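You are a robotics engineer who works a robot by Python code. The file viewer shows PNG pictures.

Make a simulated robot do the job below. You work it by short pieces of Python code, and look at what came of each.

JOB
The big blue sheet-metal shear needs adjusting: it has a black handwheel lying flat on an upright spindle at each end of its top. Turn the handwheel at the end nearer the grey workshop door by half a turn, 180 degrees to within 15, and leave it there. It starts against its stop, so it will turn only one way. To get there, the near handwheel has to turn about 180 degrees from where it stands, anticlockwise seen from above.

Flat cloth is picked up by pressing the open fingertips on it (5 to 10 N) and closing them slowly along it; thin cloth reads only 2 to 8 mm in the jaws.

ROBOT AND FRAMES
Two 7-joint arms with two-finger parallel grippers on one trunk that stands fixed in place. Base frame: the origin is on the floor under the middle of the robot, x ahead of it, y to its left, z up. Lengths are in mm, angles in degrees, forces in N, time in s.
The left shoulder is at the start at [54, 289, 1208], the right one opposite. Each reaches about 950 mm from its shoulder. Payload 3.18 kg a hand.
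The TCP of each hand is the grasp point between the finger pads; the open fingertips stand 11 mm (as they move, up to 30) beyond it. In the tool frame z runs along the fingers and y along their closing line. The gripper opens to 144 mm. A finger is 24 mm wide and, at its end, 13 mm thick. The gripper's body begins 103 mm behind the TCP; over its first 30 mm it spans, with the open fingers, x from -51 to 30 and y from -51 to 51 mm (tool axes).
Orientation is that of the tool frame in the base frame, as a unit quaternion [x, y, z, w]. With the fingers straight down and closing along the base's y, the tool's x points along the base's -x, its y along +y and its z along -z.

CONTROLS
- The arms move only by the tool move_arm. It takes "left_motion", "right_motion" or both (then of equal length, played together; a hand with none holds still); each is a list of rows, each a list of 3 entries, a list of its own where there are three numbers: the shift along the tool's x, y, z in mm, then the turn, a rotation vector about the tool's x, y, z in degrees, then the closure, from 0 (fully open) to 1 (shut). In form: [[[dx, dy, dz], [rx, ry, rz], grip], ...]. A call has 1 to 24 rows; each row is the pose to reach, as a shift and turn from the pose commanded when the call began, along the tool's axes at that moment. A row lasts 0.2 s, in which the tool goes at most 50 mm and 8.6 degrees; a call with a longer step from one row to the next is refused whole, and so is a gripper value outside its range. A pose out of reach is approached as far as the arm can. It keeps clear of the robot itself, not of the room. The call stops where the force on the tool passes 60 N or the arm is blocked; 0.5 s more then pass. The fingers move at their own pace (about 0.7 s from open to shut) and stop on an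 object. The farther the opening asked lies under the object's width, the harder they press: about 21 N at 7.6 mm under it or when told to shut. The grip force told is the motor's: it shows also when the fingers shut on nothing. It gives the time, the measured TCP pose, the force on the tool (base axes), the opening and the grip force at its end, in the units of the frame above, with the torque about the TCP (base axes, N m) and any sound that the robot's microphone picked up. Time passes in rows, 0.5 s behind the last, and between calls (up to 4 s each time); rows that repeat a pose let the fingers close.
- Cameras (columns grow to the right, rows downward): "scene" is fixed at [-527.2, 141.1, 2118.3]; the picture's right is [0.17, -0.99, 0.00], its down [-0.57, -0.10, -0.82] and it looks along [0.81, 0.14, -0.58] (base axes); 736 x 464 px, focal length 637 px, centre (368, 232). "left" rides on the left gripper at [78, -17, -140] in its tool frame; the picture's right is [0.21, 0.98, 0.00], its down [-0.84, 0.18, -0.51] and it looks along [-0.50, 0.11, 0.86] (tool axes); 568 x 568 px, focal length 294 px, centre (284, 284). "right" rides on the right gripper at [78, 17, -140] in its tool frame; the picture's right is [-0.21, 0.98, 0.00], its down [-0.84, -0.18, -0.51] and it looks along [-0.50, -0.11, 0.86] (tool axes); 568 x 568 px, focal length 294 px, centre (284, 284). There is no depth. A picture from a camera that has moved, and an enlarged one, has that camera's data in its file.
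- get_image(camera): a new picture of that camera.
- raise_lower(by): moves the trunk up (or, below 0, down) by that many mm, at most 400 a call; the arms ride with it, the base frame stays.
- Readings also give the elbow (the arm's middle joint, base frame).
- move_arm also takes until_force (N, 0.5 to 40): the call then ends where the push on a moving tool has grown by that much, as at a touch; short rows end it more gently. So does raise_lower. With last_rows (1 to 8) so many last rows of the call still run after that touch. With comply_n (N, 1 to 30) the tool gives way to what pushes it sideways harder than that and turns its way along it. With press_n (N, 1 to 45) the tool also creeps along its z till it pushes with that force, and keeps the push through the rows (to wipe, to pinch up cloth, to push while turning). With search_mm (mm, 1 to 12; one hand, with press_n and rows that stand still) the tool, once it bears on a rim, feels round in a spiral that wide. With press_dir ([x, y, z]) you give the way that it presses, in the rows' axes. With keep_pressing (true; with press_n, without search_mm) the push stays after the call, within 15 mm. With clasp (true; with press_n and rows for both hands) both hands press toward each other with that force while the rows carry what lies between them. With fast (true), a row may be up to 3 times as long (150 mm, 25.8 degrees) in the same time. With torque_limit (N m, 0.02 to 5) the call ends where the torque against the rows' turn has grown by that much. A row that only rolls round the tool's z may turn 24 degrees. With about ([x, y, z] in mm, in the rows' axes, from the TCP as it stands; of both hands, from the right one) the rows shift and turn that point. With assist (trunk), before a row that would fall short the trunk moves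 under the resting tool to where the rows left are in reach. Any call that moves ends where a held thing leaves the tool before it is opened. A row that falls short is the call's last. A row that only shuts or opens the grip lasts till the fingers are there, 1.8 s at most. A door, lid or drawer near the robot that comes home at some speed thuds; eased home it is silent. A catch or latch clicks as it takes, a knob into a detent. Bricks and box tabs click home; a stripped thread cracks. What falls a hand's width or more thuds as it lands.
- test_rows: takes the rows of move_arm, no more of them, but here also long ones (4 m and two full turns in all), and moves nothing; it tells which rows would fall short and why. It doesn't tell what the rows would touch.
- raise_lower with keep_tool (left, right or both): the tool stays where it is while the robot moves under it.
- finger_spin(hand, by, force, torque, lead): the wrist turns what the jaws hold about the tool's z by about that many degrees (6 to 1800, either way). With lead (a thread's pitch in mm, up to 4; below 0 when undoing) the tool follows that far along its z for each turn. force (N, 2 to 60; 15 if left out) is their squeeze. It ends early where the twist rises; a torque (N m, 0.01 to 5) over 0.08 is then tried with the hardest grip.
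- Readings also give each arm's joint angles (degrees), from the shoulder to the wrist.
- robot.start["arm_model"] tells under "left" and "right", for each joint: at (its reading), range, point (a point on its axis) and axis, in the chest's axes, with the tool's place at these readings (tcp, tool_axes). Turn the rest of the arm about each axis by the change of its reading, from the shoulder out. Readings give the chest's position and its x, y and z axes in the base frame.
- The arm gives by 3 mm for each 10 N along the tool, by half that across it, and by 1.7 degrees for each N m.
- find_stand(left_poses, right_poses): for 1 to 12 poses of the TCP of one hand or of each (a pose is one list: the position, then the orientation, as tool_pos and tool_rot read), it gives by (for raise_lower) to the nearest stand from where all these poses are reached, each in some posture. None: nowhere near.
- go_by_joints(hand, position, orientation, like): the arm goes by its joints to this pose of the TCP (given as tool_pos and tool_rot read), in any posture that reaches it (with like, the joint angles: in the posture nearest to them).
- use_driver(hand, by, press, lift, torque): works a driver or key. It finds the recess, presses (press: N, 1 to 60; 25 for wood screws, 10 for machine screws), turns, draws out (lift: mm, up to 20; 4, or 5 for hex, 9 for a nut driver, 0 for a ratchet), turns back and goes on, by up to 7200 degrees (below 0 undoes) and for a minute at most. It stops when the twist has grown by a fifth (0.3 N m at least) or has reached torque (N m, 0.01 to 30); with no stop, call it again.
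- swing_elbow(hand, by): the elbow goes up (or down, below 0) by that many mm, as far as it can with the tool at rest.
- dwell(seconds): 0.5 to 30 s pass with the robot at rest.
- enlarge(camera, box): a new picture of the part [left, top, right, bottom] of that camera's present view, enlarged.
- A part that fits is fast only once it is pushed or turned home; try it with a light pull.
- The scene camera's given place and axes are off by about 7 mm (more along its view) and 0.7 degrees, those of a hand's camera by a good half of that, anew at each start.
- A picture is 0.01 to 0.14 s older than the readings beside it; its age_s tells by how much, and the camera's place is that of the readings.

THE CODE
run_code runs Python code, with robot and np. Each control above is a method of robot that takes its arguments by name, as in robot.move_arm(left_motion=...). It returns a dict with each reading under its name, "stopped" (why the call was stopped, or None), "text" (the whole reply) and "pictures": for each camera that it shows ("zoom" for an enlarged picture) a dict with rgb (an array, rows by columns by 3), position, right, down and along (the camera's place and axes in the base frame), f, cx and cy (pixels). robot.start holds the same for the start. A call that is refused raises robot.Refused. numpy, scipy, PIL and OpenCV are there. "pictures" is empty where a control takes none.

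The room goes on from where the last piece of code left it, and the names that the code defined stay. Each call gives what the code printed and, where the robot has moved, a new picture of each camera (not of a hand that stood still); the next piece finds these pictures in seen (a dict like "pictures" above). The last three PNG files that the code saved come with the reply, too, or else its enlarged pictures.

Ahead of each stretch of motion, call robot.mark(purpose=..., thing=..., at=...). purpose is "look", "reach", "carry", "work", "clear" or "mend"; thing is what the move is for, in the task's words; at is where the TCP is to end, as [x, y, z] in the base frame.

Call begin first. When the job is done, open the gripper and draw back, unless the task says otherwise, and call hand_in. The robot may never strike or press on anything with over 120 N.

Request:
begin()

```text
The code runs in /workdir/runs/start0.
clock: 0.0
left_tool_pos: [61.4, 603.7, 1333.0]
left_tool_rot: [-0.001, 1.0, 0.0, 0.0]
left_force: [-0.2, -0.5, 0.3]
left_moment: [0.01, -0.02, 0.01]
left_opening: 143.9
left_finger_force: 0.2
left_joint angles: [137.2, 10.0, 45.5, 101.8, -10.8, 131.3, -5.6]
left_elbow: [286.9, 372.6, 1477.1]
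right_tool_pos: [440.8, -190.0, 1311.5]
right_tool_rot: [0.0, 1.0, 0.0, -0.001]
right_force: [0.2, 0.0, 0.1]
right_moment: [-0.01, -0.02, 0.02]
right_opening: 143.3
right_finger_force: 0.0
right_joint angles: [133.2, 32.9, -89.2, 91.4, -109.6, 144.5, -171.2]
right_elbow: [292.7, -461.8, 1423.5]
trunk travel left (down, up): [-288.0, 82.0]
chest position: [34.5, 0.2, 1208.1]
chest axes: [[0.9998, 0.0, -0.021], [0.0, 1.0, 0.0], [0.021, 0.0, 0.9998]]
at 0 s; pictures: scene, right, left
```

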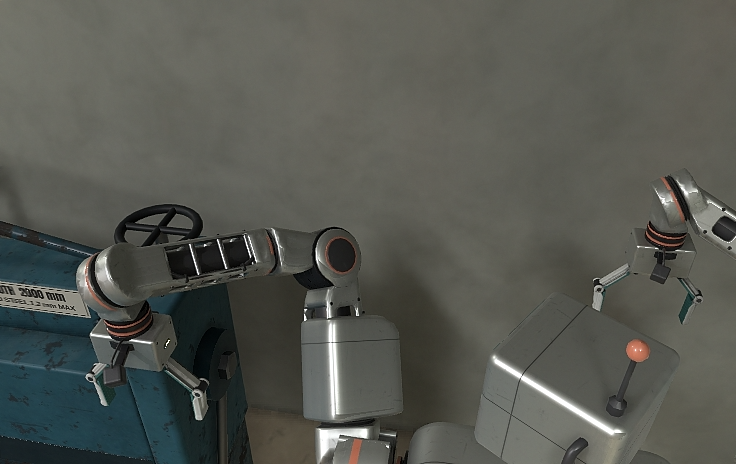

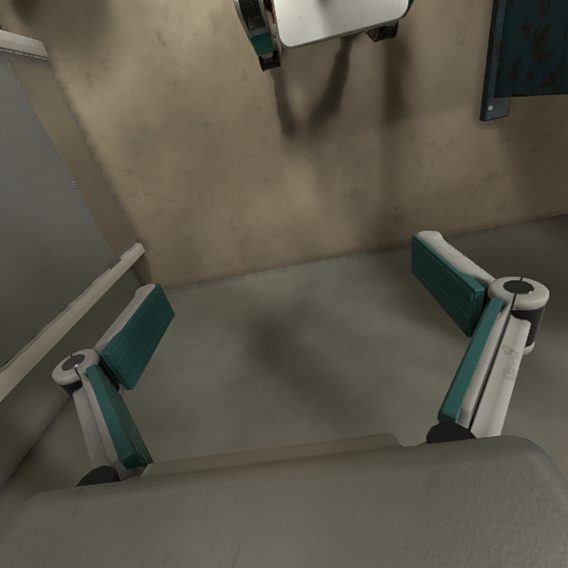

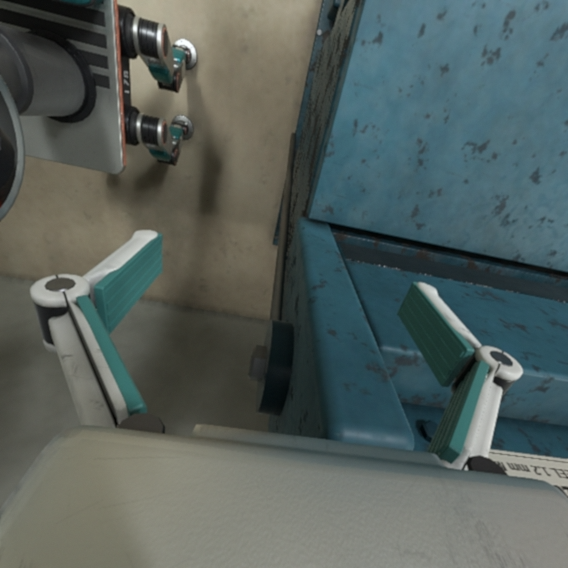

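```python
s=robot.start
print(s.keys())
print(s['arm_model'])
for c,p in s['pictures'].items():
    print(c,{k:v for k,v in p.items() if k!='rgb'})
z=robot.enlarge(camera='scene',box=[100,180,220,280])
print({k:v for k,v in z['pictures']['zoom'].items() if k!='rgb'}, z['pictures']['zoom']['rgb'].shape)
z0=z['pictures']['zoom']
z2=robot.enlarge(camera='scene',box=[0,160,300,464])
```

```text
dict_keys(['stopped', 'text', 'clock', 'left_tool_pos', 'left_tool_rot', 'left_force', 'left_moment', 'left_opening', 'left_finger_force', 'left_joint angles', 'left_elbow', 'right_tool_pos', 'right_tool_rot', 'right_force', 'right_moment', 'right_opening', 'right_finger_force', 'right_joint angles', 'right_elbow', 'trunk travel left (down, up)', 'chest position', 'chest axes', 'pictures', 'arm_model'])
{'left': {'at': [137.16, 10.03, 45.48, 101.84, -10.84, 131.26, -5.64], 'range': [[-66.0, 170.0], [-23.0, 147.0], [-147.0, 147.0], [2.0, 144.0], [-164.0, 164.0], [-164.0, 164.0], [-172.0, 172.0]], 'point': [[20.0, 215.6, 0.0], [20.0, 288.6, 0.0], [93.1, 307.6, 78.8], [245.0, 373.9, 274.9], [183.9, 453.8, 324.1], [18.7, 602.6, 376.5], [19.8, 602.6, 321.5]], 'axis': [[0.0, -1.0, 0.0], [-0.7332, 0.0, 0.68], [-0.6696, -0.1741, -0.722], [-0.4397, -0.6905, 0.5743], [0.7232, -0.6514, -0.2294], [0.0745, -0.8618, 0.5017], [-0.0209, -0.0002, 0.9998]], 'slides': [False, False, False, False, False, False, False], 'tcp': [23.9, 602.7, 125.6], 'tool_axes': [[-0.9998, 0.0001, -0.0209], [0.0001, 1.0, 0.0002], [0.0209, 0.0002, -0.9998]]}, 'right': {'at': [133.23, 32.89, -89.15, 91.44, -109.59, 144.48, -171.23], 'range': [[-66.0, 170.0], [-23.0, 147.0], [-147.0, 147.0], [2.0, 144.0], [-164.0, 164.0], [-164.0, 164.0], [-172.0, 172.0]], 'point': [[20.0, -215.6, 0.0], [20.0, -288.6, 0.0], [86.8, -347.9, 62.8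], [254.8, -460.0, 221.3], [314.0, -384.6, 279.1], [398.5, -189.7, 363.2], [399.7, -189.7, 308.2]], 'axis': [[0.0, -1.0, 0.0], [0.6849, 0.0, -0.7287], [0.6119, -0.543, 0.5751], [-0.6906, -0.0124, 0.7231], [0.37, 0.853, 0.368], [-0.1214, 0.8559, -0.5027], [0.0209, 0.0001, -0.9998]], 'slides': [False, False, False, False, False, False, False], 'tcp': [403.8, -189.7, 112.3], 'tool_axes': [[-0.9998, 0.0002, -0.0209], [0.0002, 1.0, 0.0001], [0.0209, 0.0001, -0.9998]]}}
scene {'position': array([-527.2,  141.1, 2118.3]), 'right': array([ 0.1712, -0.9852,  0.    ]), 'down': array([-0.5677, -0.0987, -0.8173]), 'along': array([ 0.8052,  0.1399, -0.5762]), 'f': 637.4, 'cx': 368.0, 'cy': 232.0, 'age_s': 0.066}
right {'position': array([ 363.1, -174.1, 1451.3]), 'right': array([2.070e-01, 9.783e-01, 4.000e-04]), 'down': array([ 0.8429, -0.1787,  0.5076]), 'along': array([ 0.4967, -0.1047, -0.8616]), 'f': 293.8, 'cx': 284.0, 'cy': 284.0, 'age_s': 0.018}
left {'position': array([ -17.9,  584.1, 1471.1]), 'right': array([-2.073e-01,  9.783e-01,  5.000e-04]), 'down': array([0.8434, 0.1784, 0.5068]), 'along': array([ 0.4957,  0.1055, -0.8621]), 'f': 293.8, 'cx': 284.0, 'cy': 284.0, 'age_s': 0.037}
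{'position': array([-527.2,  141.1, 2118.3]), 'right': array([ 0.1712, -0.9852,  0.    ]), 'down': array([-0.5677, -0.0987, -0.8173]), 'along': array([ 0.8052,  0.1399, -0.5762]), 'f': 2957.6, 'cx': 1333.1, 'cy': 241.3, 'age_s': 0.066} (464, 736, 3)
at 0 s; pictures: 002_zoom.png, 003_zoom.png
```

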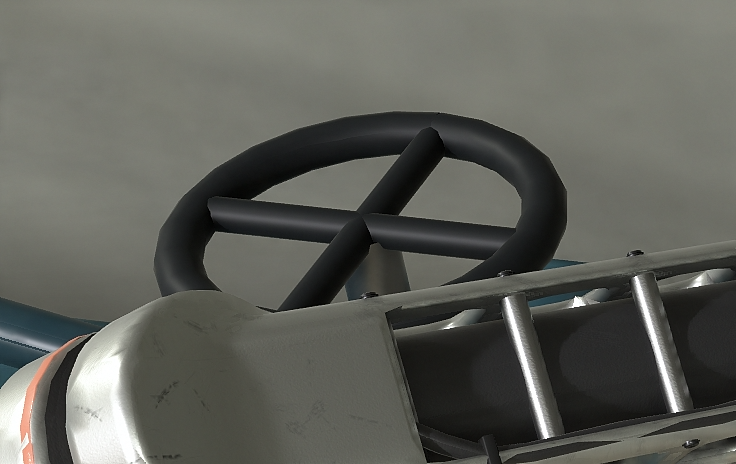

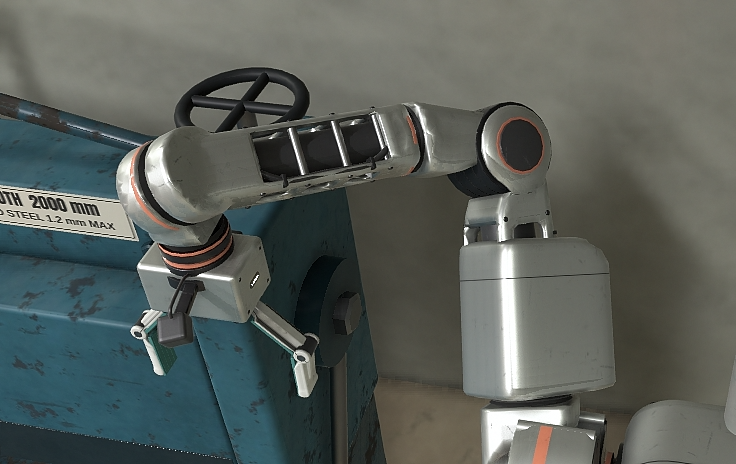

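```python
from PIL import Image
import cv2
from scipy.spatial.transform import Rotation as R
def ray(p,u,v):
    d=np.array(p['along'])+np.array(p['right'])*(u-p['cx'])/p['f']+np.array(p['down'])*(v-p['cy'])/p['f']
    return np.array(p['position'],float),d/np.linalg.norm(d)
def proj(p,X):
    d=np.array(X,float)-p['position']
    z=d@p['along']
    return np.stack([p['cx']+p['f']*(d@p['right'])/z,p['cy']+p['f']*(d@p['down'])/z],-1)
def tri(rays):
    A=np.zeros((3,3));b=np.zeros(3)
    for o,d in rays:
        M=np.eye(3)-np.outer(d,d);A+=M;b+=M@o
    X=np.linalg.solve(A,b)
    return X,[np.linalg.norm(np.cross(X-o,d)) for o,d in rays]
def atz(p,u,v,z):
    o,d=ray(p,u,v);return o+d*(z-o[2])/d[2]
a=robot.enlarge(camera='left',box=[230,200,568,538])['pictures']['zoom']
b=robot.enlarge(camera='scene',box=[0,250,260,464])['pictures']['zoom']
c=robot.enlarge(camera='right',box=[0,0,568,568])['pictures']['zoom']
for zz in [1100,1150,1200,1250,1300,1350,1400]: print(atz(z0,362,222,zz))
```

```text
[ 815.43741537  968.81840449 1100.        ]
[ 749.51198006  928.17623595 1150.        ]
[ 683.58654476  887.53406741 1200.        ]
[ 617.66110946  846.89189887 1250.        ]
[ 551.73567416  806.24973033 1300.        ]
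[ 485.81023885  765.60756179 1350.        ]
[ 419.88480355  724.96539325 1400.        ]
at 0 s; pictures: 004_zoom.png, 005_zoom.png, 006_zoom.png
```

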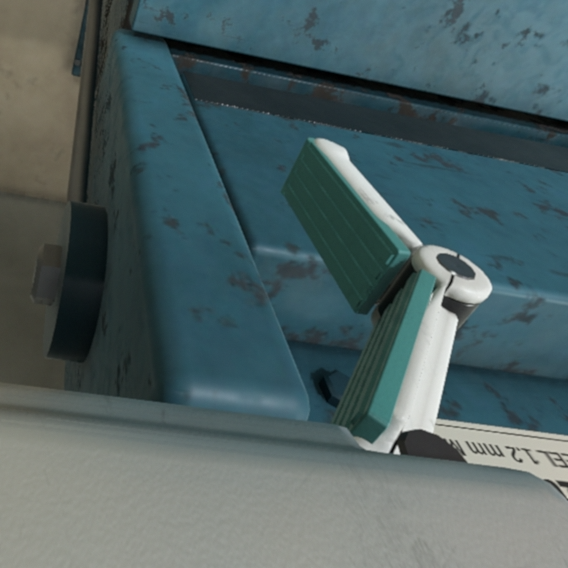

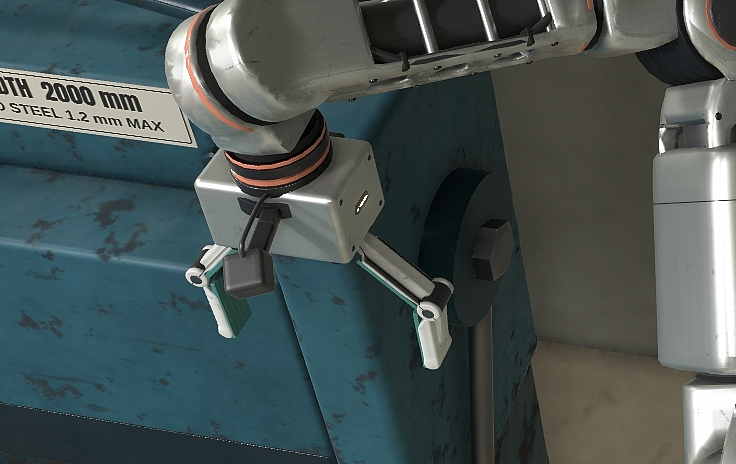

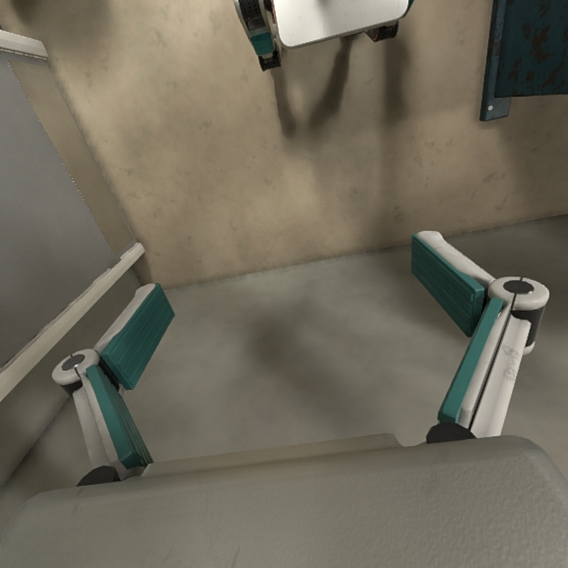

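```python
print('nut',tri([ray(a,40,273),ray(b,500,248)]))
print('1.2',tri([ray(a,518,457),ray(b,76,116)]))
print('mm',tri([ray(a,480,449),ray(b,106,121)]))
# wall/floor line
P=s['pictures']
for uv in [(160,287),(400,248),(560,215)]: print(atz(P['right'],*uv,0))
for uv in [(250,405),(300,413)]: print(atz(P['scene'],*uv,0))
print('foot',atz(P['right'],482,120,0),atz(P['right'],508,117,0),atz(P['right'],492,0,0))
# label edge line (plane intersection)
def plane(p,uv1,uv2):
    o,d1=ray(p,*uv1);_,d2=ray(p,*uv2);n=np.cross(d1,d2);n/=np.linalg.norm(n);return n,n@o
n1,d1=plane(a,(440,421),(568,434));n2,d2=plane(b,(0,121),(197,147))
dd=np.cross(n1,n2);print(dd/np.linalg.norm(dd))
Image.fromarray(robot.enlarge(camera='scene',box=[0,200,260,330])['pictures']['zoom']['rgb']).save('x.png')
```

```text
nut (array([ 398.5717523 ,  613.13610018, 1060.03245328]), [np.float64(2.3549071921195193), np.float64(2.3549071921195477)])
1.2 (array([ 271.38573451,  936.21981593, 1294.02497325]), [np.float64(5.564802380589166), np.float64(5.564802380589167)])
mm (array([ 272.04750744,  909.0681303 , 1291.50063077]), [np.float64(6.143451647749749), np.float64(6.143451647749837)])
[ 1071.21155894 -1054.14857892     0.        ]
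[1.10969022e+03 3.02714332e+02 2.27373675e-13]
[1093.16518498 1093.44301622    0.        ]
[1117.01084294  925.47705803    0.        ]
[1112.66626543  709.73873493    0.        ]
foot [573.17856944 655.53748634   0.        ] [584.49612825 763.40121548   0.        ] [178.96373627 642.41653802   0.        ]
[-0.08944253 -0.99210303  0.08792955]
at 0 s; pictures: x.png
```

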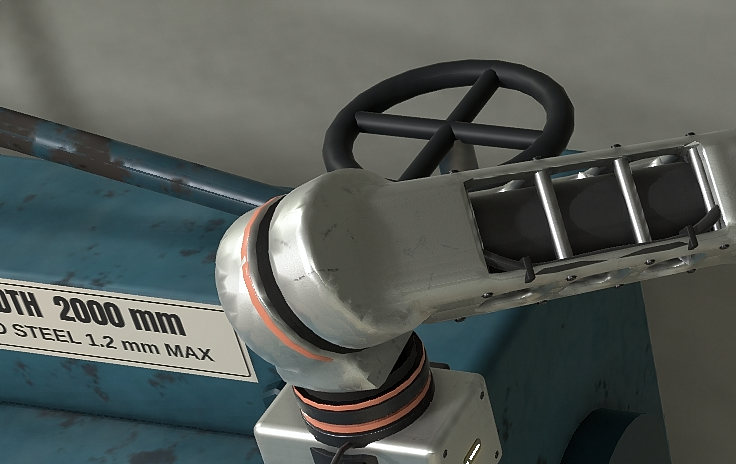

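```python
for zz in [1380,1410,1440]:
    C=atz(z0,362,226,zz)
    print('C',C)
    for uv in [(210,213),(516,243),(433,139),(300,303)]:
        d=atz(z0,*uv,zz)-C;print('  ',np.degrees(np.arctan2(d[1],d[0])).round(1),np.linalg.norm(d).round(1))
    for uv in [(154,262),(567,200),(180,262),(543,205),(400,133)]:
        d=atz(z0,*uv,zz)-C;print('  rim',np.degrees(np.arctan2(d[1],d[0])).round(1),np.linalg.norm(d).round(1))
def Rdown(yang):
    t=np.radians(yang);y=np.array([np.cos(t),np.sin(t),0]);z=np.array([0,0,-1.]);x=np.cross(y,z)
    return R.from_matrix(np.stack([x,y,z],1))
M=s['arm_model']['left']
def fk(q,chest_p,chest_ax):
    Rm=np.eye(3);t=np.zeros(3);pts=[]
    for i in range(7):
        p=np.array(M['point'][i]);ax=np.array(M['axis'][i]);ax=ax/np.linalg.norm(ax)
        pts.append(Rm@p+t)
        Ri=R.from_rotvec(ax*np.radians(q[i]-M['at'][i])).as_matrix()
        t=Rm@(p-Ri@p)+t;Rm=Rm@Ri
    Cx=np.array(chest_ax).T
    pos=Cx@(Rm@np.array(M['tcp'])+t)+chest_p
    rot=Cx@Rm@np.array(M['tool_axes']).T
    return pos,rot,[Cx@p+chest_p for p in pts]
cp=np.array(s['chest position']);ca=s['chest axes']
print(fk(s['left_joint angles'],cp,ca))
C=np.array([407,717,1410.])
for off in [0,180]:
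    poses=[]
    for ang in np.linspace(157,337,7):
        p=C+73*np.array([np.cos(np.radians(ang)),np.sin(np.radians(ang)),0])
        poses.append(list(p)+list(Rdown(ang+off).as_quat()))
    for k in [0,6]:
        pp=list(poses[k]);pp[2]+=70;poses.append(pp)
    print(off,robot.find_stand(left_poses=poses))
```

```text
C [ 443.38268778  739.89019947 1380.        ]
   91.7 70.1
   -90.5 71.3
   -1.4 70.6
   179.0 57.7
  rim 118.1 86.3
  rim -66.9 87.5
  rim 120.7 75.8
  rim -68.0 77.2
  rim 11.8 74.3
C [ 403.9441389   715.55902517 1410.        ]
   91.7 67.3
   -90.5 68.4
   -1.4 67.8
   179.0 55.3
  rim 118.1 82.8
  rim -66.9 84.0
  rim 120.7 72.7
  rim -68.0 74.0
  rim 11.8 71.3
C [ 364.50559003  691.22785088 1440.        ]
   91.7 64.4
   -90.5 65.5
   -1.4 64.9
   179.0 53.0
  rim 118.1 79.3
  rim -66.9 80.4
  rim 120.7 69.6
  rim -68.0 70.9
  rim 11.8 68.3
(array([  61.4182159 ,  603.15356791, 1333.39790431]), array([[-1.00003816e+00,  2.45266064e-04,  1.23431556e-03],
       [ 2.42579121e-04,  9.99999282e-01,  1.19598471e-03],
       [-1.23404627e-03,  1.19416082e-03, -1.00003749e+00]]), [array([  54.496,  215.8  , 1207.68 ]), array([  54.496,  288.8  , 1207.68 ]), array([ 129.18913327,  307.74371832, 1284.98844458]), array([ 285.07092868,  373.92189339, 1477.98676273]), array([ 225.08375246,  453.86097887, 1528.47828282]), array([  61.15331601,  602.8035852 , 1584.35657013]), array([  61.17148638,  602.85841609, 1529.34447274])])
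0 {'stopped': None, 'text': 'by: None', 'by': None, 'pictures': {}}
180 {'stopped': None, 'text': 'by: None', 'by': None, 'pictures': {}}
at 0 s; pictures: scene
```

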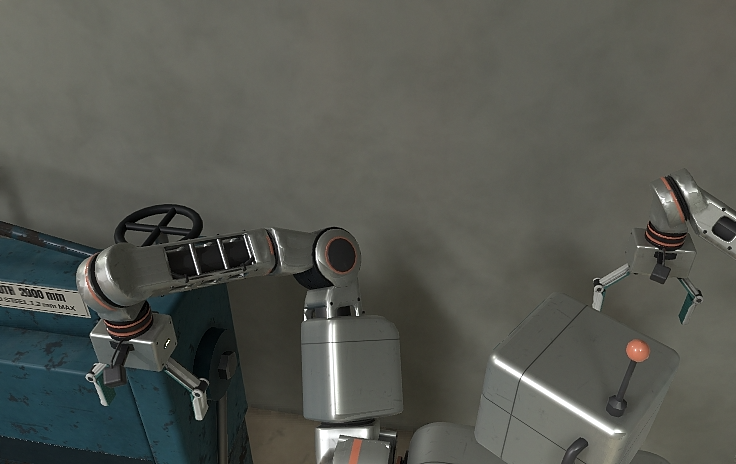

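```python
from scipy.optimize import least_squares
lo=np.array([r[0] for r in M['range']]);hi=np.array([r[1] for r in M['range']])
def ik(p,Rt,q0,cp,ca,marg=3,w=0.01):
    Rt=Rt.as_matrix()
    def f(q):
        pos,rot,_=fk(q,cp,ca)
        return np.concatenate([pos-p,200*R.from_matrix(rot@Rt.T).as_rotvec(),w*(q-q0)])
    r=least_squares(f,np.clip(q0,lo+marg+.1,hi-marg-.1),bounds=(lo+marg,hi-marg))
    return r.x,np.linalg.norm(r.fun[:3]),np.degrees(np.linalg.norm(r.fun[3:6])/200)
def fs(p,Rt): return robot.find_stand(left_poses=[list(map(float,p))+list(map(float,Rt.as_quat()))])['by']
def u(a): return np.array([np.cos(np.radians(a)),np.sin(np.radians(a)),0])
C=np.array([404,715,1410.])
for dz in [0,30,60,100]:
    print(dz,[fs(C+73*u(a)+[0,0,dz],Rdown(a+180)) for a in [135,180,225,270,315]], fs(C+[0,0,dz],Rdown(90)))
cp2=cp+[0,0,82]
q=np.array(s['left_joint angles'])
for dz in [0,50]:
  for off in [180]:
    q=np.array(s['left_joint angles'])
    for ang in [225,180,135,180,225,270,315]:
        q,e1,e2=ik(C+73*u(ang)+[0,0,dz],Rdown(ang+off),q,cp2,np.eye(3))
        print(dz,off,ang,q.round(0),round(e1,1),round(e2,1),fk(q,cp2,np.eye(3))[2][3].round(0))
```

```text
0 [None, None, 0.0, None, None] None
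30 [None, None, None, None, None] None
60 [None, None, None, None, None] None
100 [None, None, None, None, None] None
0 180 225 [130.   6.  73.  71.  -2. 143. -11.] 0.0 0.0 [ 326.  355. 1525.]
0 180 180 [140.  12.  86.  63.  -5. 130. -41.] 0.0 0.0 [ 275.  398. 1560.]
0 180 135 [146.  25.  99.  43. -17. 132. -75.] 0.0 0.0 [ 237.  470. 1550.]
0 180 180 [136.  13.  79.  63.  -3. 136. -48.] 0.0 0.0 [ 292.  401. 1544.]
0 180 225 [125.   7.  67.  71.  -5. 153. -23.] 0.0 0.0 [ 340.  364. 1505.]
0 180 270 [123.   6.  68.  66.  -7. 161.  24.] 0.0 0.0 [ 350.  353. 1495.]
0 180 315 [125.  12.  73.  49.  -4. 161.  82.] 0.0 0.0 [ 337.  394. 1496.]
50 180 225 [137.   8.  77.  60. -14. 151. -11.] 0.0 0.0 [ 292.  370. 1556.]
50 180 180 [147.  16.  91.  51. -19. 140. -40.] 0.0 0.0 [ 240.  419. 1577.]
50 180 135 [152.  36. 127.  18. -68. 161. -85.] 0.8 0.3 [ 203.  524. 1527.]
50 180 180 [153.  17. 102.  51. -26. 135. -30.] 0.0 0.0 [ 213.  423. 1591.]
50 180 225 [141.   7.  84.  60. -14. 144.  -1.] 0.0 0.0 [ 276.  366. 1570.]
50 180 270 [133.   8.  77.  54. -17. 161.  33.] 0.0 0.0 [ 309.  367. 1541.]
50 180 315 [138.  18.  95.  31. -25. 161.  96.] 0.0 0.0 [ 282.  432. 1538.]
at 0 s; pictures: scene
```

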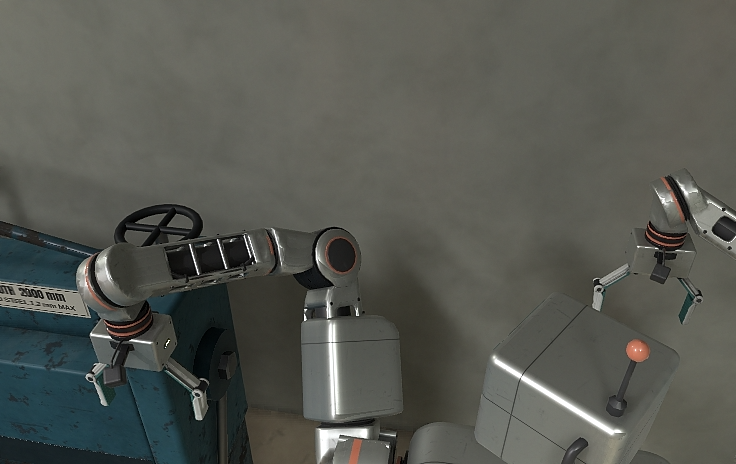

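```python
robot.mark(purpose='reach',thing='near handwheel',at=[61,604,1413])
r=robot.raise_lower(by=80)
print(r['text'])
```

```text
clock: 1.6
left_tool_pos: [61.4, 603.0, 1413.0]
left_tool_rot: [-0.001, 1.0, 0.0, 0.0]
left_force: [-0.3, 0.5, 0.6]
left_moment: [-0.01, -0.02, -0.02]
left_opening: 143.9
left_finger_force: 0.1
left_joint angles: [134.8, 10.7, 44.8, 101.9, -11.1, 133.1, -7.6]
left_elbow: [291.1, 378.2, 1553.2]
right_tool_pos: [439.1, -188.6, 1390.9]
right_tool_rot: [0.0, 1.0, 0.0, -0.001]
right_force: [-0.2, -0.4, -0.7]
right_moment: [0.01, 0.04, -0.01]
right_opening: 143.3
right_finger_force: 0.1
right_joint angles: [140.2, 32.1, -101.2, 91.0, -96.4, 133.2, -168.6]
right_elbow: [264.6, -456.1, 1534.0]
trunk travel left (down, up): [-368.0, 2.0]
chest position: [30.8, 0.3, 1289.2]
chest axes: [[1.0, 0.0, -0.0025], [0.0, 1.0, 0.0], [0.0025, 0.0, 1.0]]
at 2 s; pictures: scene, right, left
```

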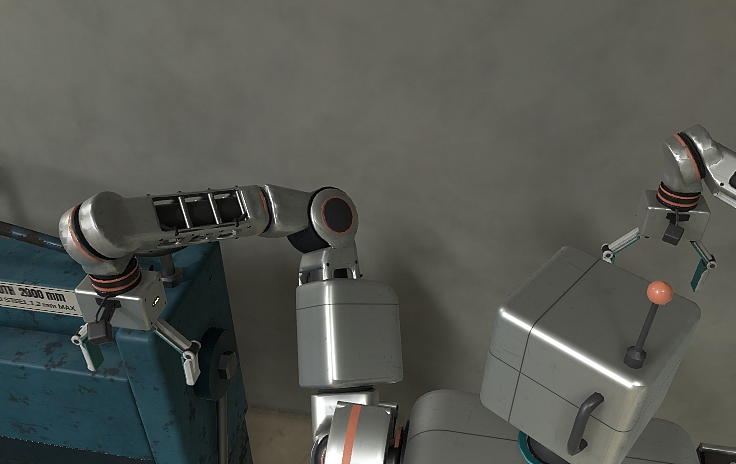

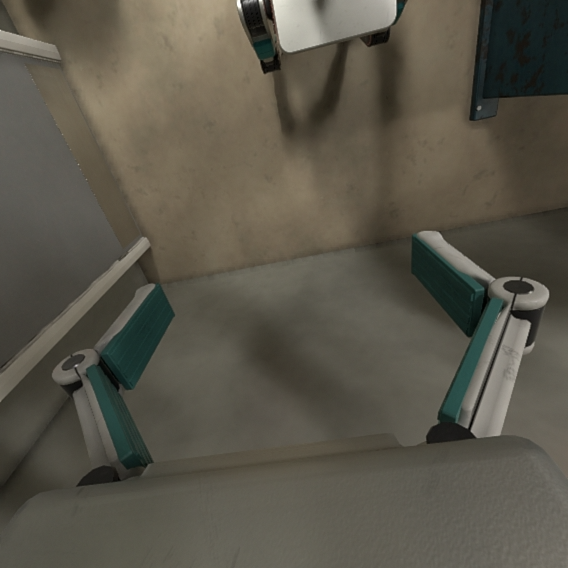

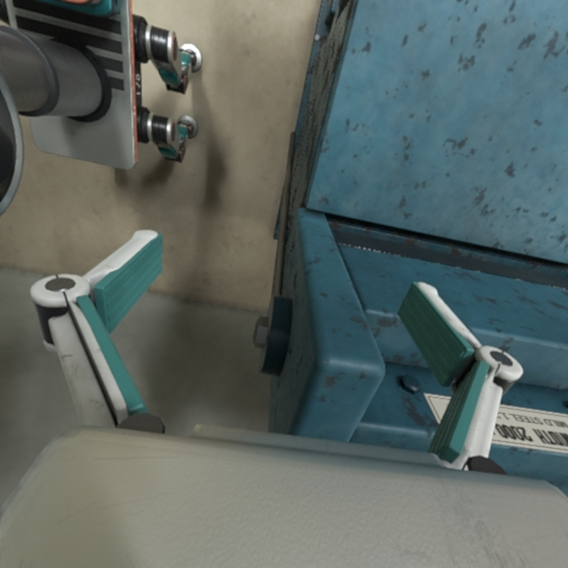

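```python
last=r
a2=robot.enlarge(camera='left',box=[250,250,568,568])['pictures']['zoom']
b2=robot.enlarge(camera='scene',box=[60,220,260,346])['pictures']['zoom']
cp=np.array(r['chest position']);ca=r['chest axes']
def rows_from(p0,R0,poses,grips):
    out=[]
    for (p,Rt),g in zip(poses,grips):
        out.append([[float(v) for v in R0.inv().apply(np.array(p)-p0)],[float(v) for v in (R0.inv()*Rt).as_rotvec(degrees=True)],float(g)])
    return out
p0=np.array(r['left_tool_pos']);R0=R.from_quat(r['left_tool_rot'])
G=C+73*u(135)
poses=[([130,640,1470],Rdown(55)),([210,690,1490],Rdown(20)),(G+[0,0,55],Rdown(-45)),(G+[0,0,8],Rdown(-45))]
rows=rows_from(p0,R0,poses,[0.6]*4)
for ang in range(150,316,15):
    rows+=rows_from(p0,R0,[(C+73*u(ang)+[0,0,8],Rdown(ang+180))],[0.6])
rows+=rows_from(p0,R0,[(C+73*u(315)+[0,0,55],Rdown(315+180))],[0.6])
print(robot.test_rows(left_motion=rows)['text'])
```

```text
left hand would fall short: row 3 (row 3: joint 6 at its end (1 is at the shoulder); short by 14.0 mm and 5.0 degrees; another posture of the arm reaches the last pose; with assist the robot looks for a place from which the rows are in reach)
at 2 s; pictures: scene, 038_zoom.png, 039_zoom.png
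```

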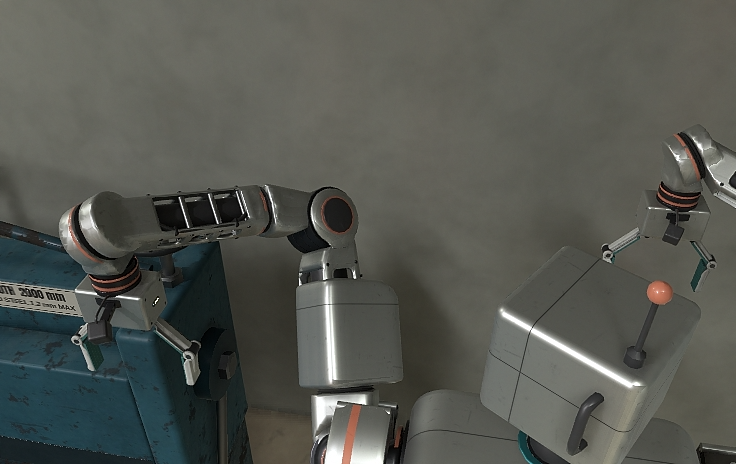

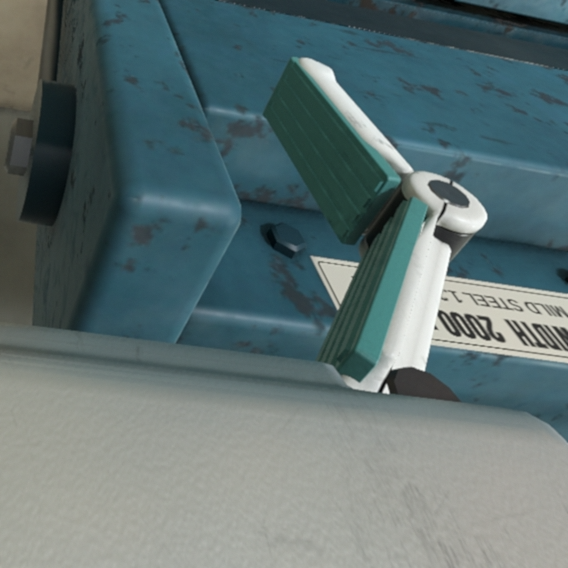

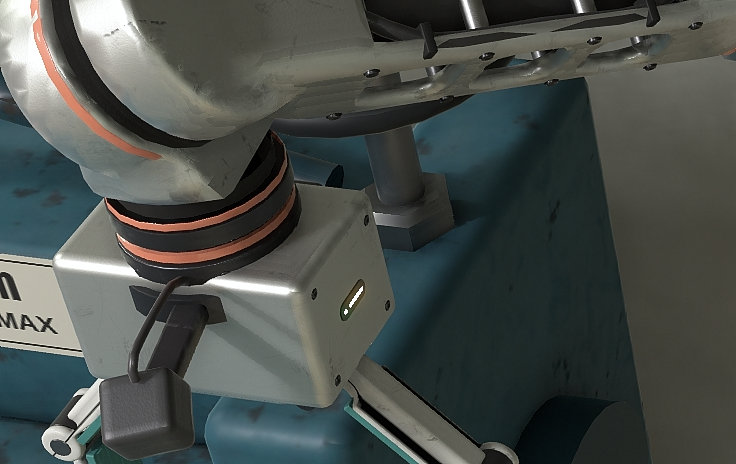

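```python
X,e=tri([ray(a2,238,210),ray(b2,208,425)]);print(X,e)
print(tri([ray(a2,312,256),ray(b,197,147)]))
for zt in [X[2],X[2]+10]:
    print('foot',atz(b2,409,226,zt),'edges',atz(a2,120,215,zt),atz(a2,75,328,zt),atz(a2,178,341,zt),atz(b2,580,82,zt),atz(b2,440,290,zt))
```

```text
[ 596.55243981 1032.83493024  887.08661708] [np.float64(1.9303103575227638), np.float64(1.9303103575228695)]
(array([ 136.17974546,  712.90997614, 1414.24319053]), [np.float64(7.581239136553853), np.float64(7.581239136553888)])
foot [836.56024406 981.47960424 887.08661708] edges [654.74313882 833.83273955 887.08661708] [996.29798929 829.46155668 887.08661708] [ 994.89592558 1055.61030926  887.08661708] [1051.54565789  915.63978911  887.08661708] [766.00278102 923.93142263 887.08661708]
foot [825.48368932 974.65398314 897.08661708] edges [644.63599105 830.07368171 897.08661708] [981.05786916 825.76819007 897.08661708] [ 979.67687601 1048.51832222  897.08661708] [1038.72297679  909.34892353  897.08661708] [755.49929885 917.57321183 897.08661708]
at 2 s; pictures: none, as the robot has not moved
```

```python
L0=s['pictures']['left'];L1=robot.get_image(camera='left')['pictures']['left']
print(L0['position'],L1['position'])
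print('nut',tri([ray(a,40,273),ray(a2,14,146)]),tri([ray(a,40,273),ray(a2,14,146),ray(b,500,248)]))
print('corner',tri([ray(a,308,415),ray(a2,240,210)]))
print('corner2',tri([ray(a,190,395),ray(a2,130,202)]))
print('label 1.',tri([ray(a,524,458),ray(a2,455,297)]))
sift=cv2.SIFT_create(contrastThreshold=0.01)
g0=cv2.cvtColor(L0['rgb'],cv2.COLOR_RGB2GRAY);g1=cv2.cvtColor(L1['rgb'],cv2.COLOR_RGB2GRAY)
k0,d0=sift.detectAndCompute(g0,None);k1,d1=sift.detectAndCompute(g1,None)
for m,n in cv2.BFMatcher().knnMatch(d0,d1,k=2):
    if m.distance<0.7*n.distance:
        pa=k0[m.queryIdx].pt;pb=k1[m.trainIdx].pt
        if np.hypot(pa[0]-pb[0],pa[1]-pb[1])>4 and pa[0]>270 and pa[1]>200:
            X,e=tri([ray(L0,*pa),ray(L1,*pb)])
            if e[0]<2: print(np.round(pb),X.round(0),round(e[0],1))
```

```text
[ -17.9  584.1 1471.1] [ -17.8  583.7 1552.5]
nut (array([ 359.04409521,  610.79062851, 1101.92616005]), [np.float64(0.05626418027104063), np.float64(0.05626418027095955)]) (array([ 396.33619309,  612.9390304 , 1060.78785269]), [np.float64(3.3713775205211434), np.float64(2.23763794960832), np.float64(1.5517147650225158)])
corner (array([ 180.16931825,  728.93671892, 1339.01434797]), [np.float64(0.5057925033877361), np.float64(0.5057925033878518)])
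corner2 (array([ 194.71868215,  674.15019696, 1328.61822375]), [np.float64(3.9793572657267102), np.float64(3.9793572657269207)])
label 1. (array([ 309.12299352,  999.34602202, 1265.1720329 ]), [np.float64(1.669051475224027), np.float64(1.6690514752237589)])
[275. 236.] [ 625.  666. -111.] 1.6
[277. 294.] [ 300.  636. 1046.] 0.3
[288. 218.] [296. 666. 540.] 1.2
[292. 191.] [  96.  621. 1029.] 0.6
[293. 246.] [246. 661. 911.] 0.9
[298. 200.] [195. 672. 678.] 0.5
[298. 200.] [195. 672. 678.] 0.5
[302. 245.] [ 200.  666. 1006.] 0.6
[302. 253.] [ 191.  661. 1066.] 0.6
[303. 205.] [189. 681. 742.] 1.1
[306. 194.] [139. 670. 835.] 0.2
[305. 263.] [ 188.  664. 1113.] 0.7
[307. 286.] [ 267.  691. 1049.] 0.7
[309. 205.] [160. 682. 851.] 0.4
[308. 235.] [ 171.  671. 1023.] 1.3
[310. 254.] [ 193.  678. 1059.] 0.9
[314. 201.] [150. 691. 845.] 0.1
[312. 259.] [ 183.  676. 1101.] 0.9
[314. 267.] [ 188.  678. 1123.] 1.0
[316. 233.] [222. 717. 854.] 1.6
[316. 233.] [222. 717. 854.] 1.6
[317. 260.] [ 187.  686. 1093.] 0.8
[320. 198.] [135. 701. 864.] 1.0
[318. 283.] [ 186.  679. 1178.] 0.5
[324. 224.] [194. 727. 863.] 0.3
[323. 236.] [184. 709. 973.] 0.9
[321. 298.] [ 187.  679. 1215.] 0.5
[326. 200.] [150. 727. 803.] 0.7
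[324. 295.] [ 187.  685. 1207.] 0.5
[324. 295.] [ 187.  685. 1207.] 0.5
[330. 225.] [221. 765. 771.] 0.7
[330. 217.] [188. 750. 805.] 0.8
[330. 217.] [169. 736. 872.] 1.8
[330. 217.] [169. 736. 872.] 1.8
[331. 250.] [ 189.  721. 1033.] 0.4
[331. 250.] [ 189.  721. 1033.] 0.4
[327. 263.] [ 133.  673. 1218.] 1.0
[335. 232.] [231. 778. 788.] 0.4
[336. 246.] [ 190.  734. 1004.] 0.8
[338. 253.] [210. 749. 987.] 0.6
[338. 246.] [195. 745. 984.] 0.9
[339. 237.] [192. 753. 939.] 1.6
[333. 330.] [ 187.  687. 1282.] 0.6
[341. 258.] [ 152.  708. 1150.] 0.8
[349. 209.] [163. 795. 788.] 1.0
[343. 299.] [ 187.  712. 1208.] 0.6
[344. 260.] [ 156.  715. 1145.] 0.5
[348. 269.] [ 209.  756. 1059.] 0.6
[356. 203.] [134. 795. 838.] 0.6
[352. 319.] [ 185.  714. 1256.] 0.5
[356. 296.] [ 181.  730. 1203.] 0.7
[364. 229.] [179. 821. 880.] 1.8
[360. 305.] [ 200.  744. 1195.] 0.8
[364. 307.] [ 210.  757. 1183.] 0.7
[366. 314.] [ 220.  763. 1183.] 0.4
[366. 314.] [ 220.  763. 1183.] 0.4
[376. 308.] [ 206.  774. 1185.] 0.7
[379. 353.] [ 290.  813. 1185.] 0.5
[383. 321.] [ 219.  788. 1197.] 0.7
[385. 311.] [ 207.  790. 1186.] 0.5
[397. 202.] [113. 898. 820.] 1.2
[391. 360.] [ 292.  832. 1196.] 0.7
[395. 356.] [ 285.  835. 1194.] 0.3
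[402. 216.] [139. 913. 846.] 0.9
[395. 320.] [ 214.  806. 1194.] 0.6
[398. 356.] [ 286.  843. 1192.] 0.7
[405. 209.] [121. 912. 847.] 0.6
[405. 209.] [121. 912. 847.] 0.6
[407. 238.] [204. 972. 800.] 0.2
[410. 217.] [142. 943. 825.] 0.8
[403. 362.] [ 295.  855. 1193.] 0.4
[412. 239.] [203. 986. 801.] 0.3
[415. 216.] [132. 947. 838.] 1.2
[425. 232.] [166. 991. 837.] 0.8
[431. 233.] [ 166. 1006.  840.] 0.7
[435. 233.] [ 165. 1017.  839.] 0.5
[459. 253.] [ 206. 1109.  831.] 0.2
[465. 207.] [  88. 1059.  835.] 0.6
[473. 198.] [  65. 1073.  824.] 0.0
[473. 278.] [ 207. 1059.  985.] 0.5
[476. 211.] [  90. 1091.  835.] 0.1
[477. 194.] [  54. 1071.  837.] 0.4
[478. 203.] [  72. 1081.  841.] 0.4
[478. 213.] [  92. 1094.  843.] 0.9
[481. 257.] [ 205. 1175.  830.] 0.2
[481. 197.] [  58. 1083.  837.] 0.5
[479. 299.] [ 203. 1005. 1091.] 0.5
[486. 193.] [  47. 1091.  835.] 0.5
[486. 212.] [  88. 1116.  837.] 0.6
[486. 212.] [  88. 1116.  837.] 0.6
[489. 209.] [  80. 1118.  836.] 0.6
[491. 225.] [ 115. 1146.  837.] 0.3
[491. 225.] [ 115. 1146.  837.] 0.3
[491. 200.] [  59. 1110.  838.] 0.3
[491. 200.] [  59. 1110.  838.] 0.3
[492. 211.] [  83. 1130.  834.] 0.3
[494. 242.] [ 156. 1183.  833.] 0.4
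[497. 244.] [ 158. 1193.  833.] 0.5
[489. 302.] [ 202. 1021. 1097.] 0.5
[499. 247.] [ 167. 1202.  834.] 0.5
[493. 301.] [ 204. 1038. 1085.] 0.5
[502. 198.] [  49. 1133.  840.] 0.3
[502. 198.] [  49. 1133.  840.] 0.3
[506. 248.] [ 168. 1227.  828.] 0.2
[506. 199.] [  49. 1143.  839.] 0.2
[507. 216.] [  87. 1173.  835.] 0.5
[507. 216.] [  87. 1173.  835.] 0.5
[507. 213.] [  79. 1165.  839.] 0.2
[496. 320.] [ 202.  992. 1160.] 0.6
[499. 327.] [ 201.  981. 1183.] 0.3
[515. 215.] [  81. 1193.  834.] 0.3
[517. 206.] [  61. 1191.  825.] 0.2
[517. 202.] [  50. 1174.  837.] 0.4
[518. 209.] [  65. 1188.  837.] 0.2
[521. 211.] [  67. 1195.  839.] 0.1
[507. 345.] [ 224. 1001. 1195.] 0.5
[523. 221.] [  92. 1231.  823.] 0.1
[524. 216.] [  79. 1215.  835.] 0.4
[524. 213.] [  71. 1201.  844.] 0.7
[527. 232.] [ 114. 1248.  836.] 0.3
[527. 232.] [ 114. 1248.  836.] 0.3
[511. 417.] [ 309. 1013. 1264.] 0.2
[530. 235.] [ 122. 1268.  827.] 0.4
[523. 299.] [ 204. 1130. 1049.] 0.3
[530. 254.] [ 166. 1294.  835.] 0.3
[530. 223.] [  92. 1243.  833.] 0.3
[533. 267.] [ 200. 1330.  832.] 1.0
[518. 342.] [ 218. 1020. 1191.] 0.2
at 2 s; pictures: none, as the robot has not moved
```

```python
Rt0=R.from_quat(last['left_tool_rot'])
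camT={k:Rt0.inv().apply(L1[k]) for k in ['right','down','along']}
def camat(p,Rt):
    d={k:Rt.apply(v) for k,v in camT.items()};d['position']=np.array(p)+Rt.apply([78,-17,-140]);d.update(f=293.8,cx=284,cy=284);return d
C=np.array([380,700,1430.])
for p,ya in [([215,675,1495],15),([235,690,1500],0),([250,700,1500],-10)]:
    cm=camat(p,Rdown(ya))
    print(p,ya,proj(cm,C).round(0),[tuple(proj(cm,C+80*u(t)).round(0).astype(int).tolist()) for t in range(0,360,45)])
    print(robot.test_rows(left_motion=rows_from(p0,R0,[(p,Rdown(ya))],[0.6]))['text'])
G=C+72*u(135)
def lean(deg,toward=235):
    # wrist leans toward the azimuth
    return R.from_rotvec(np.cross([0,0,1],u(toward))*np.radians(deg))
for ln in [0,8,14]:
    poses=[([235,690,1500],Rdown(0)),(G+[0,0,55],lean(ln)*Rdown(-45)),(G+[0,0,10],Rdown(-45))]
    rows=rows_from(p0,R0,poses,[0.6]*4)
    for ang in range(150,316,15):
        rows+=rows_from(p0,R0,[(C+72*u(ang)+[0,0,10],Rdown(ang+180))],[0.6])
    rows+=rows_from(p0,R0,[(C+72*u(315)+[0,0,55],lean(ln,225)*Rdown(315+180))],[0.6])
    print(ln,robot.test_rows(left_motion=rows)['text'])
```

```text
[215, 675, 1495] 15 [476. 296.] [(543, 330), (583, 270), (561, 211), (477, 204), (399, 256), (379, 320), (413, 359), (476, 363)]
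every row is in reach
[235, 690, 1500] 0 [468. 258.] [(557, 277), (581, 203), (531, 150), (434, 168), (371, 239), (374, 304), (423, 335), (493, 326)]
every row is in reach
[250, 700, 1500] -10 [456. 239.] [(559, 243), (568, 162), (498, 119), (399, 156), (351, 236), (369, 299), (426, 323), (499, 303)]
every row is in reach
0 every row is in reach
8 left hand would fall short: row 11, 12, 13, 14, 15, 16 (row 11: the arm would meet the robot's body; short by 5.0 mm and 4.0 degrees; another posture of the arm reaches the last pose; with assist the robot looks for a place from which the rows are in reach)
14 left hand would fall short: row 11, 12, 13, 14, 15, 16 (row 11: the arm would meet the robot's body; short by 6.0 mm and 5.0 degrees; another posture of the arm reaches the last pose; with assist the robot looks for a place from which the rows are in reach)
at 2 s; pictures: scene
```

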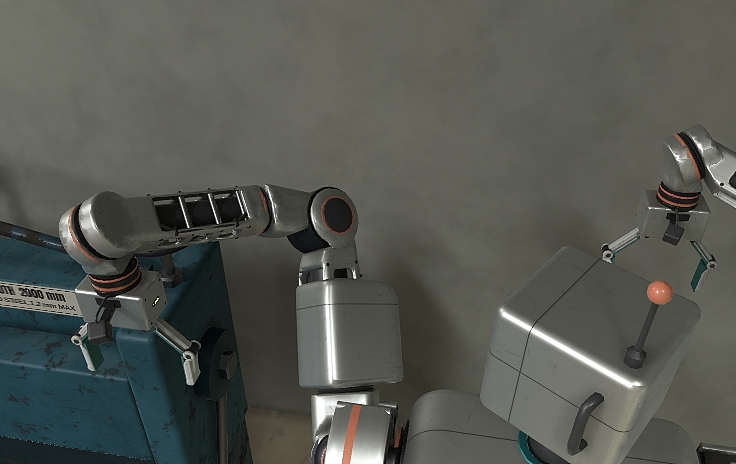

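```python
def ease(n,k=2):
    w=np.ones(n)
    for i in range(k): w[i]=w[-1-i]=(i+1)/(k+1)
    return np.cumsum(w)/w.sum()
def bez(P,t):
    P=[np.array(p,float) for p in P]
    while len(P)>1: P=[(1-t)*P[i]+t*P[i+1] for i in range(len(P)-1)]
    return P[0]
P1=np.array([240,692,1497.])
ts=ease(14)
poses=[(bez([p0,[140,640,1490],P1],t),Rdown(90-95*t)) for t in ts]
rows=rows_from(p0,R0,poses,[0.65*t for t in ts])
print(robot.test_rows(left_motion=rows)['text'])
robot.mark(purpose='reach',thing='near handwheel',at=P1.tolist())
last=robot.move_arm(left_motion=rows)
print(last['text'])
```

```text
every row is in reach
clock: 6.1
left_tool_pos: [238.4, 691.5, 1498.9]
left_tool_rot: [0.738, 0.675, 0.002, 0.002]
left_force: [-1.6, 0.2, 2.2]
left_moment: [0.01, -0.05, 0.0]
left_opening: 50.1
left_finger_force: 0.1
left_joint angles: [150.2, 11.8, 77.2, 58.6, -25.6, 148.4, -65.2]
left_elbow: [220.9, 392.1, 1592.3]
right_tool_pos: [440.5, -188.9, 1391.4]
right_tool_rot: [0.0, 1.0, 0.0, -0.001]
right_force: [0.6, -0.3, 0.2]
right_moment: [0.04, -0.01, 0.02]
right_opening: 143.3
right_finger_force: 0.0
right_joint angles: [140.3, 31.9, -101.3, 90.7, -96.5, 133.4, -168.9]
right_elbow: [262.2, -455.8, 1532.7]
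left joints allow a turn about the tool's z of: [130.0, -250.0]
trunk travel left (down, up): [-368.0, 2.0]
chest position: [29.5, -1.1, 1287.5]
chest axes: [[1.0, 0.0, -0.0021], [0.0, 1.0, 0.0], [0.0021, 0.0, 1.0]]
at 6 s; pictures: scene, left
```

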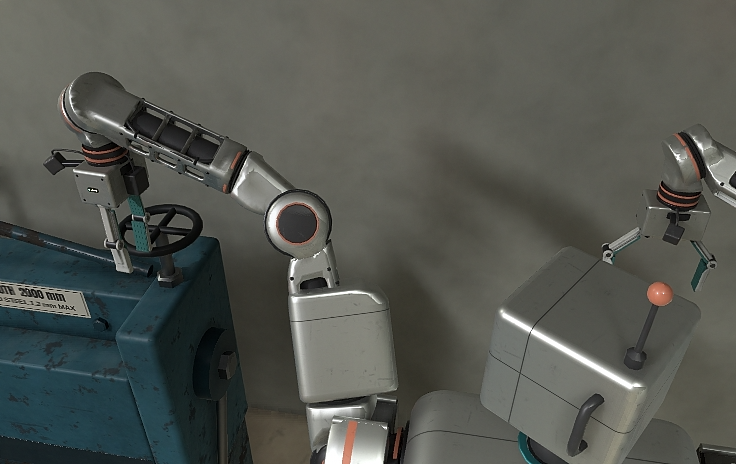

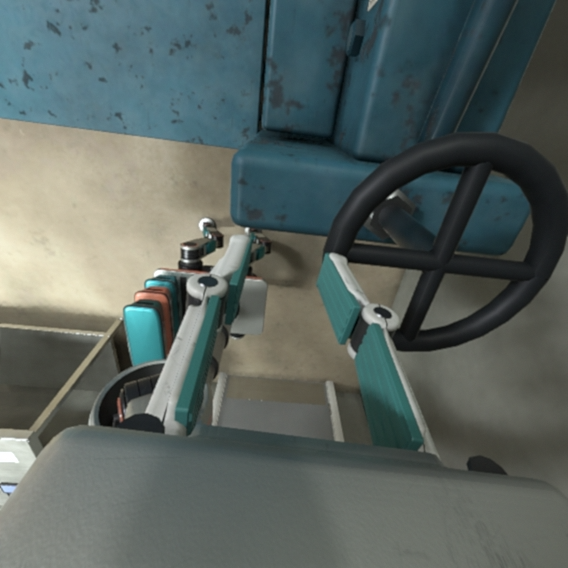

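```python
a3=robot.enlarge(camera='left',box=[308,110,568,370])['pictures']['zoom']
b3=robot.enlarge(camera='scene',box=[80,190,240,291])['pictures']['zoom']
L2=seen['left'];S2=seen['scene']
a3f=robot.enlarge(camera='left',box=[180,210,400,430])['pictures']['zoom']
```

```text
at 6 s; pictures: 053_zoom.png, 054_zoom.png, 055_zoom.png
```

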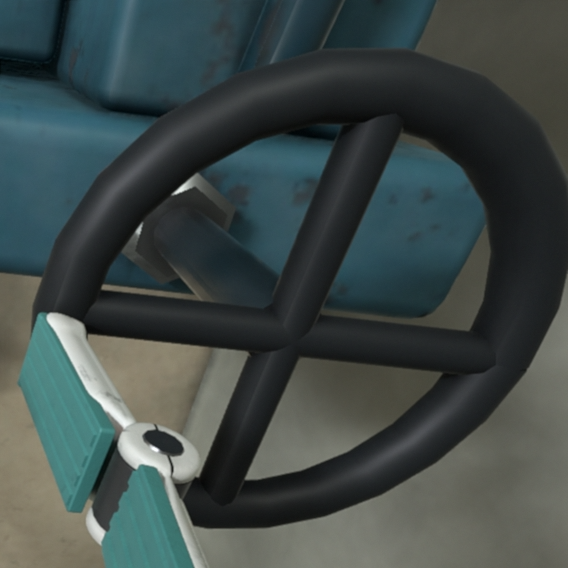

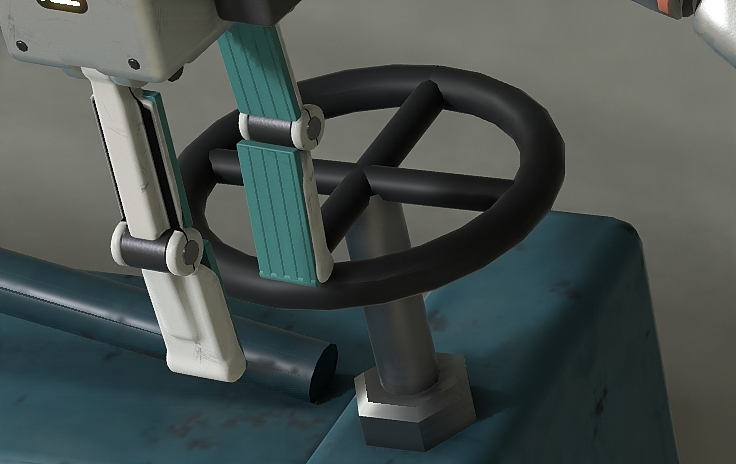

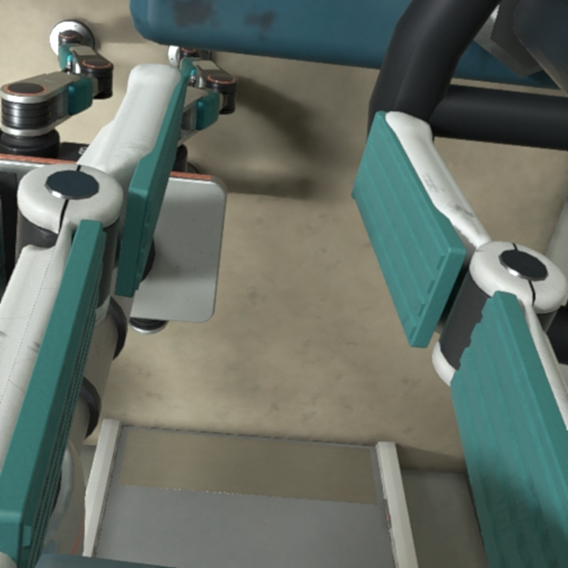

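```python
pt=np.array(last['left_tool_pos']);Rt=R.from_quat(last['left_tool_rot'])
def totool(X): return Rt.inv().apply(X-pt)
def hit_y(p,uv,y):
    o,d=ray(p,*uv);o=totool(o);d=Rt.inv().apply(d);return o+d*(y-o[1])/d[1]
def hit_x(p,uv,x):
    o,d=ray(p,*uv);o=totool(o);d=Rt.inv().apply(d);return o+d*(x-o[0])/d[0]
def hit_z(p,uv,z):
    o,d=ray(p,*uv);o=totool(o);d=Rt.inv().apply(d);return o+d*(z-o[2])/d[2]
print('cam in tool',totool(a3f['position']))
for uv in [(378,113),(352,195),(415,347),(450,255)]: print(hit_y(a3f,uv,25),hit_z(a3f,uv,29))
print('other',hit_z(a3f,(188,76),29))
for uv in [(260,277),(317,286),(238,144),(296,153)]: print('scene',hit_y(b3,uv,25))
print('hub raw',tri([ray(a3,291,334),ray(b3,363,177)]))
print('nut raw',tri([ray(a3,180,226),ray(b3,411,381)]))
tipW=pt+Rt.apply([0,25,29])
o,d=ray(b3,288.5,281.5);off=tipW-(o+d*((tipW-o)@d));print('scene offset',off)
def corr(p):
    q=dict(p);q['position']=p['position']+off;return q
print('hub corr',tri([ray(a3,291,334),ray(corr(b3),363,177)]))
print('nut corr',tri([ray(a3,180,226),ray(corr(b3),411,381)]))
```

```text
cam in tool [  76.72677358  -16.21379248 -137.87449057]
[ 7.3946869  25.         28.53448577] [ 7.20073658 25.1152919  29.        ]
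[-16.19973192  25.          28.76671215] [-16.32982354  25.05769688  29.        ]
[ -2.00162745  25.         -43.28897303] [-62.17146536  56.49850855  29.        ]
[ 16.20230126  25.         -42.27743526] [-28.92491676  55.72912043  29.        ]
other [  6.98079133 -21.09705451  29.        ]
scene [-10.37942942  25.          32.38879101]
scene [-34.15281617  25.          31.93479311]
scene [-16.03369839  25.         -28.52344476]
scene [-39.40150256  25.         -28.75048713]
hub raw (array([ 356.20871674,  687.06954456, 1444.74151583]), [np.float64(1.786512584364337), np.float64(1.7865125843641183)])
nut raw (array([ 353.64005289,  688.48724968, 1338.96905046]), [np.float64(4.9586789782703224), np.float64(4.958678978270324)])
scene offset [-4.6913301  17.76762012  8.66565161]
hub corr (array([ 341.13490487,  696.61336264, 1463.90228658]), [np.float64(0.4904075609850912), np.float64(0.4904075609853145)])
nut corr (array([ 341.18642771,  696.88115626, 1359.40408757]), [np.float64(0.3068746499696917), np.float64(0.30687464996979447)])
at 6 s; pictures: none, as the robot has not moved
```

```python
d=robot.dwell(seconds=0.5);print(d['left_force'],d['left_moment'],d['left_tool_pos'],d['left_tool_rot'])
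last=d
outA=[(36,310),(56,240),(97,180),(160,119),(243,73),(330,50),(414,50),(484,76),(537,125),(565,182),(560,295),(527,372),(450,455),(364,502),(270,526),(200,526)]
inA=[(103,285),(143,222),(200,172),(270,136),(420,138),(470,178),(488,240),(482,305),(425,395),(360,447),(290,476)]
outB=[(310,78),(380,66),(440,65),(490,75),(540,102),(565,145),(560,185),(520,241),(470,274),(400,298),(330,309),(260,305),(180,152),(220,118)]
inB=[(340,116),(390,107),(470,114),(510,138),(520,165),(470,224),(420,246),(360,259),(240,250),(207,212)]
def torus_res(cam,pts,C,Rr,rt):
    th=np.linspace(0,2*np.pi,720,endpoint=False)
    Pc=C+Rr*np.stack([np.cos(th),np.sin(th),0*th],1)
    out=[]
    for uv in pts:
        o,dd=ray(cam,*uv);out.append(np.linalg.norm(np.cross(Pc-o,dd),axis=1).min()-rt)
    return np.array(out)
def corrL(p,frac,Rt_):
    # share of the fingertip offset put into position vs rotation
    q=dict(p)
    o,dd=ray(a3f,365,155)
    tip=pt+Rt.apply([0,25,29]); seen_=pt+Rt.apply([-4.45,25,28.6])
    offl=Rt.inv().apply(tip-seen_)
    q['position']=p['position']+frac*Rt_.apply(offl)
    v1=Rt.inv().apply(seen_-o);v2=v1+(1-frac)*offl
    rv=np.cross(v1,v2)/np.linalg.norm(v1)/np.linalg.norm(v2)
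    Rc=R.from_rotvec(Rt_.apply(rv))
    for k in ['right','down','along']: q[k]=Rc.apply(p[k])
    return q
for frac in [0,0.6,1]:
    A=corrL(a3,frac,Rt)
    f=lambda x:np.concatenate([torus_res(A,outA+inA,x[:3],x[3],x[4]),torus_res(corr(b3),outB+inB,x[:3],x[3],x[4])])
    o=least_squares(f,[341,697,1464,69,8],diff_step=1e-4);print(frac,o.x.round(1),o.fun.std().round(2), tri([ray(A,291,334),ray(corr(b3),363,177)])[0].round(1))
    Cw=o.x[:3]
    for e1,e2 in [((95,311),(480,352)),((220,490),(372,128))]:
        dd=atz(A,*e2,Cw[2])-atz(A,*e1,Cw[2]);print('  spoke',np.degrees(np.arctan2(dd[1],dd[0])).round(1))
```

```text
[-1.7, 1.3, 2.3] [0.04, -0.06, 0.02] [238.5, 691.5, 1498.9] [0.738, 0.675, 0.001, 0.001]
0 [ 343.6  699.1 1458.6   69.3    8.7] 0.81 [ 344.4  699.4 1460.3]
  spoke 0.6
  spoke 90.2
0.6 [ 343.3  698.8 1459.1   69.4    8.7] 0.69 [ 344.4  699.3 1460.4]
  spoke 0.4
  spoke 90.5
1 [ 343.   698.6 1459.4   69.5    8.7] 0.64 [ 344.4  699.3 1460.5]
  spoke 0.3
  spoke 90.7
at 7 s; pictures: scene
```

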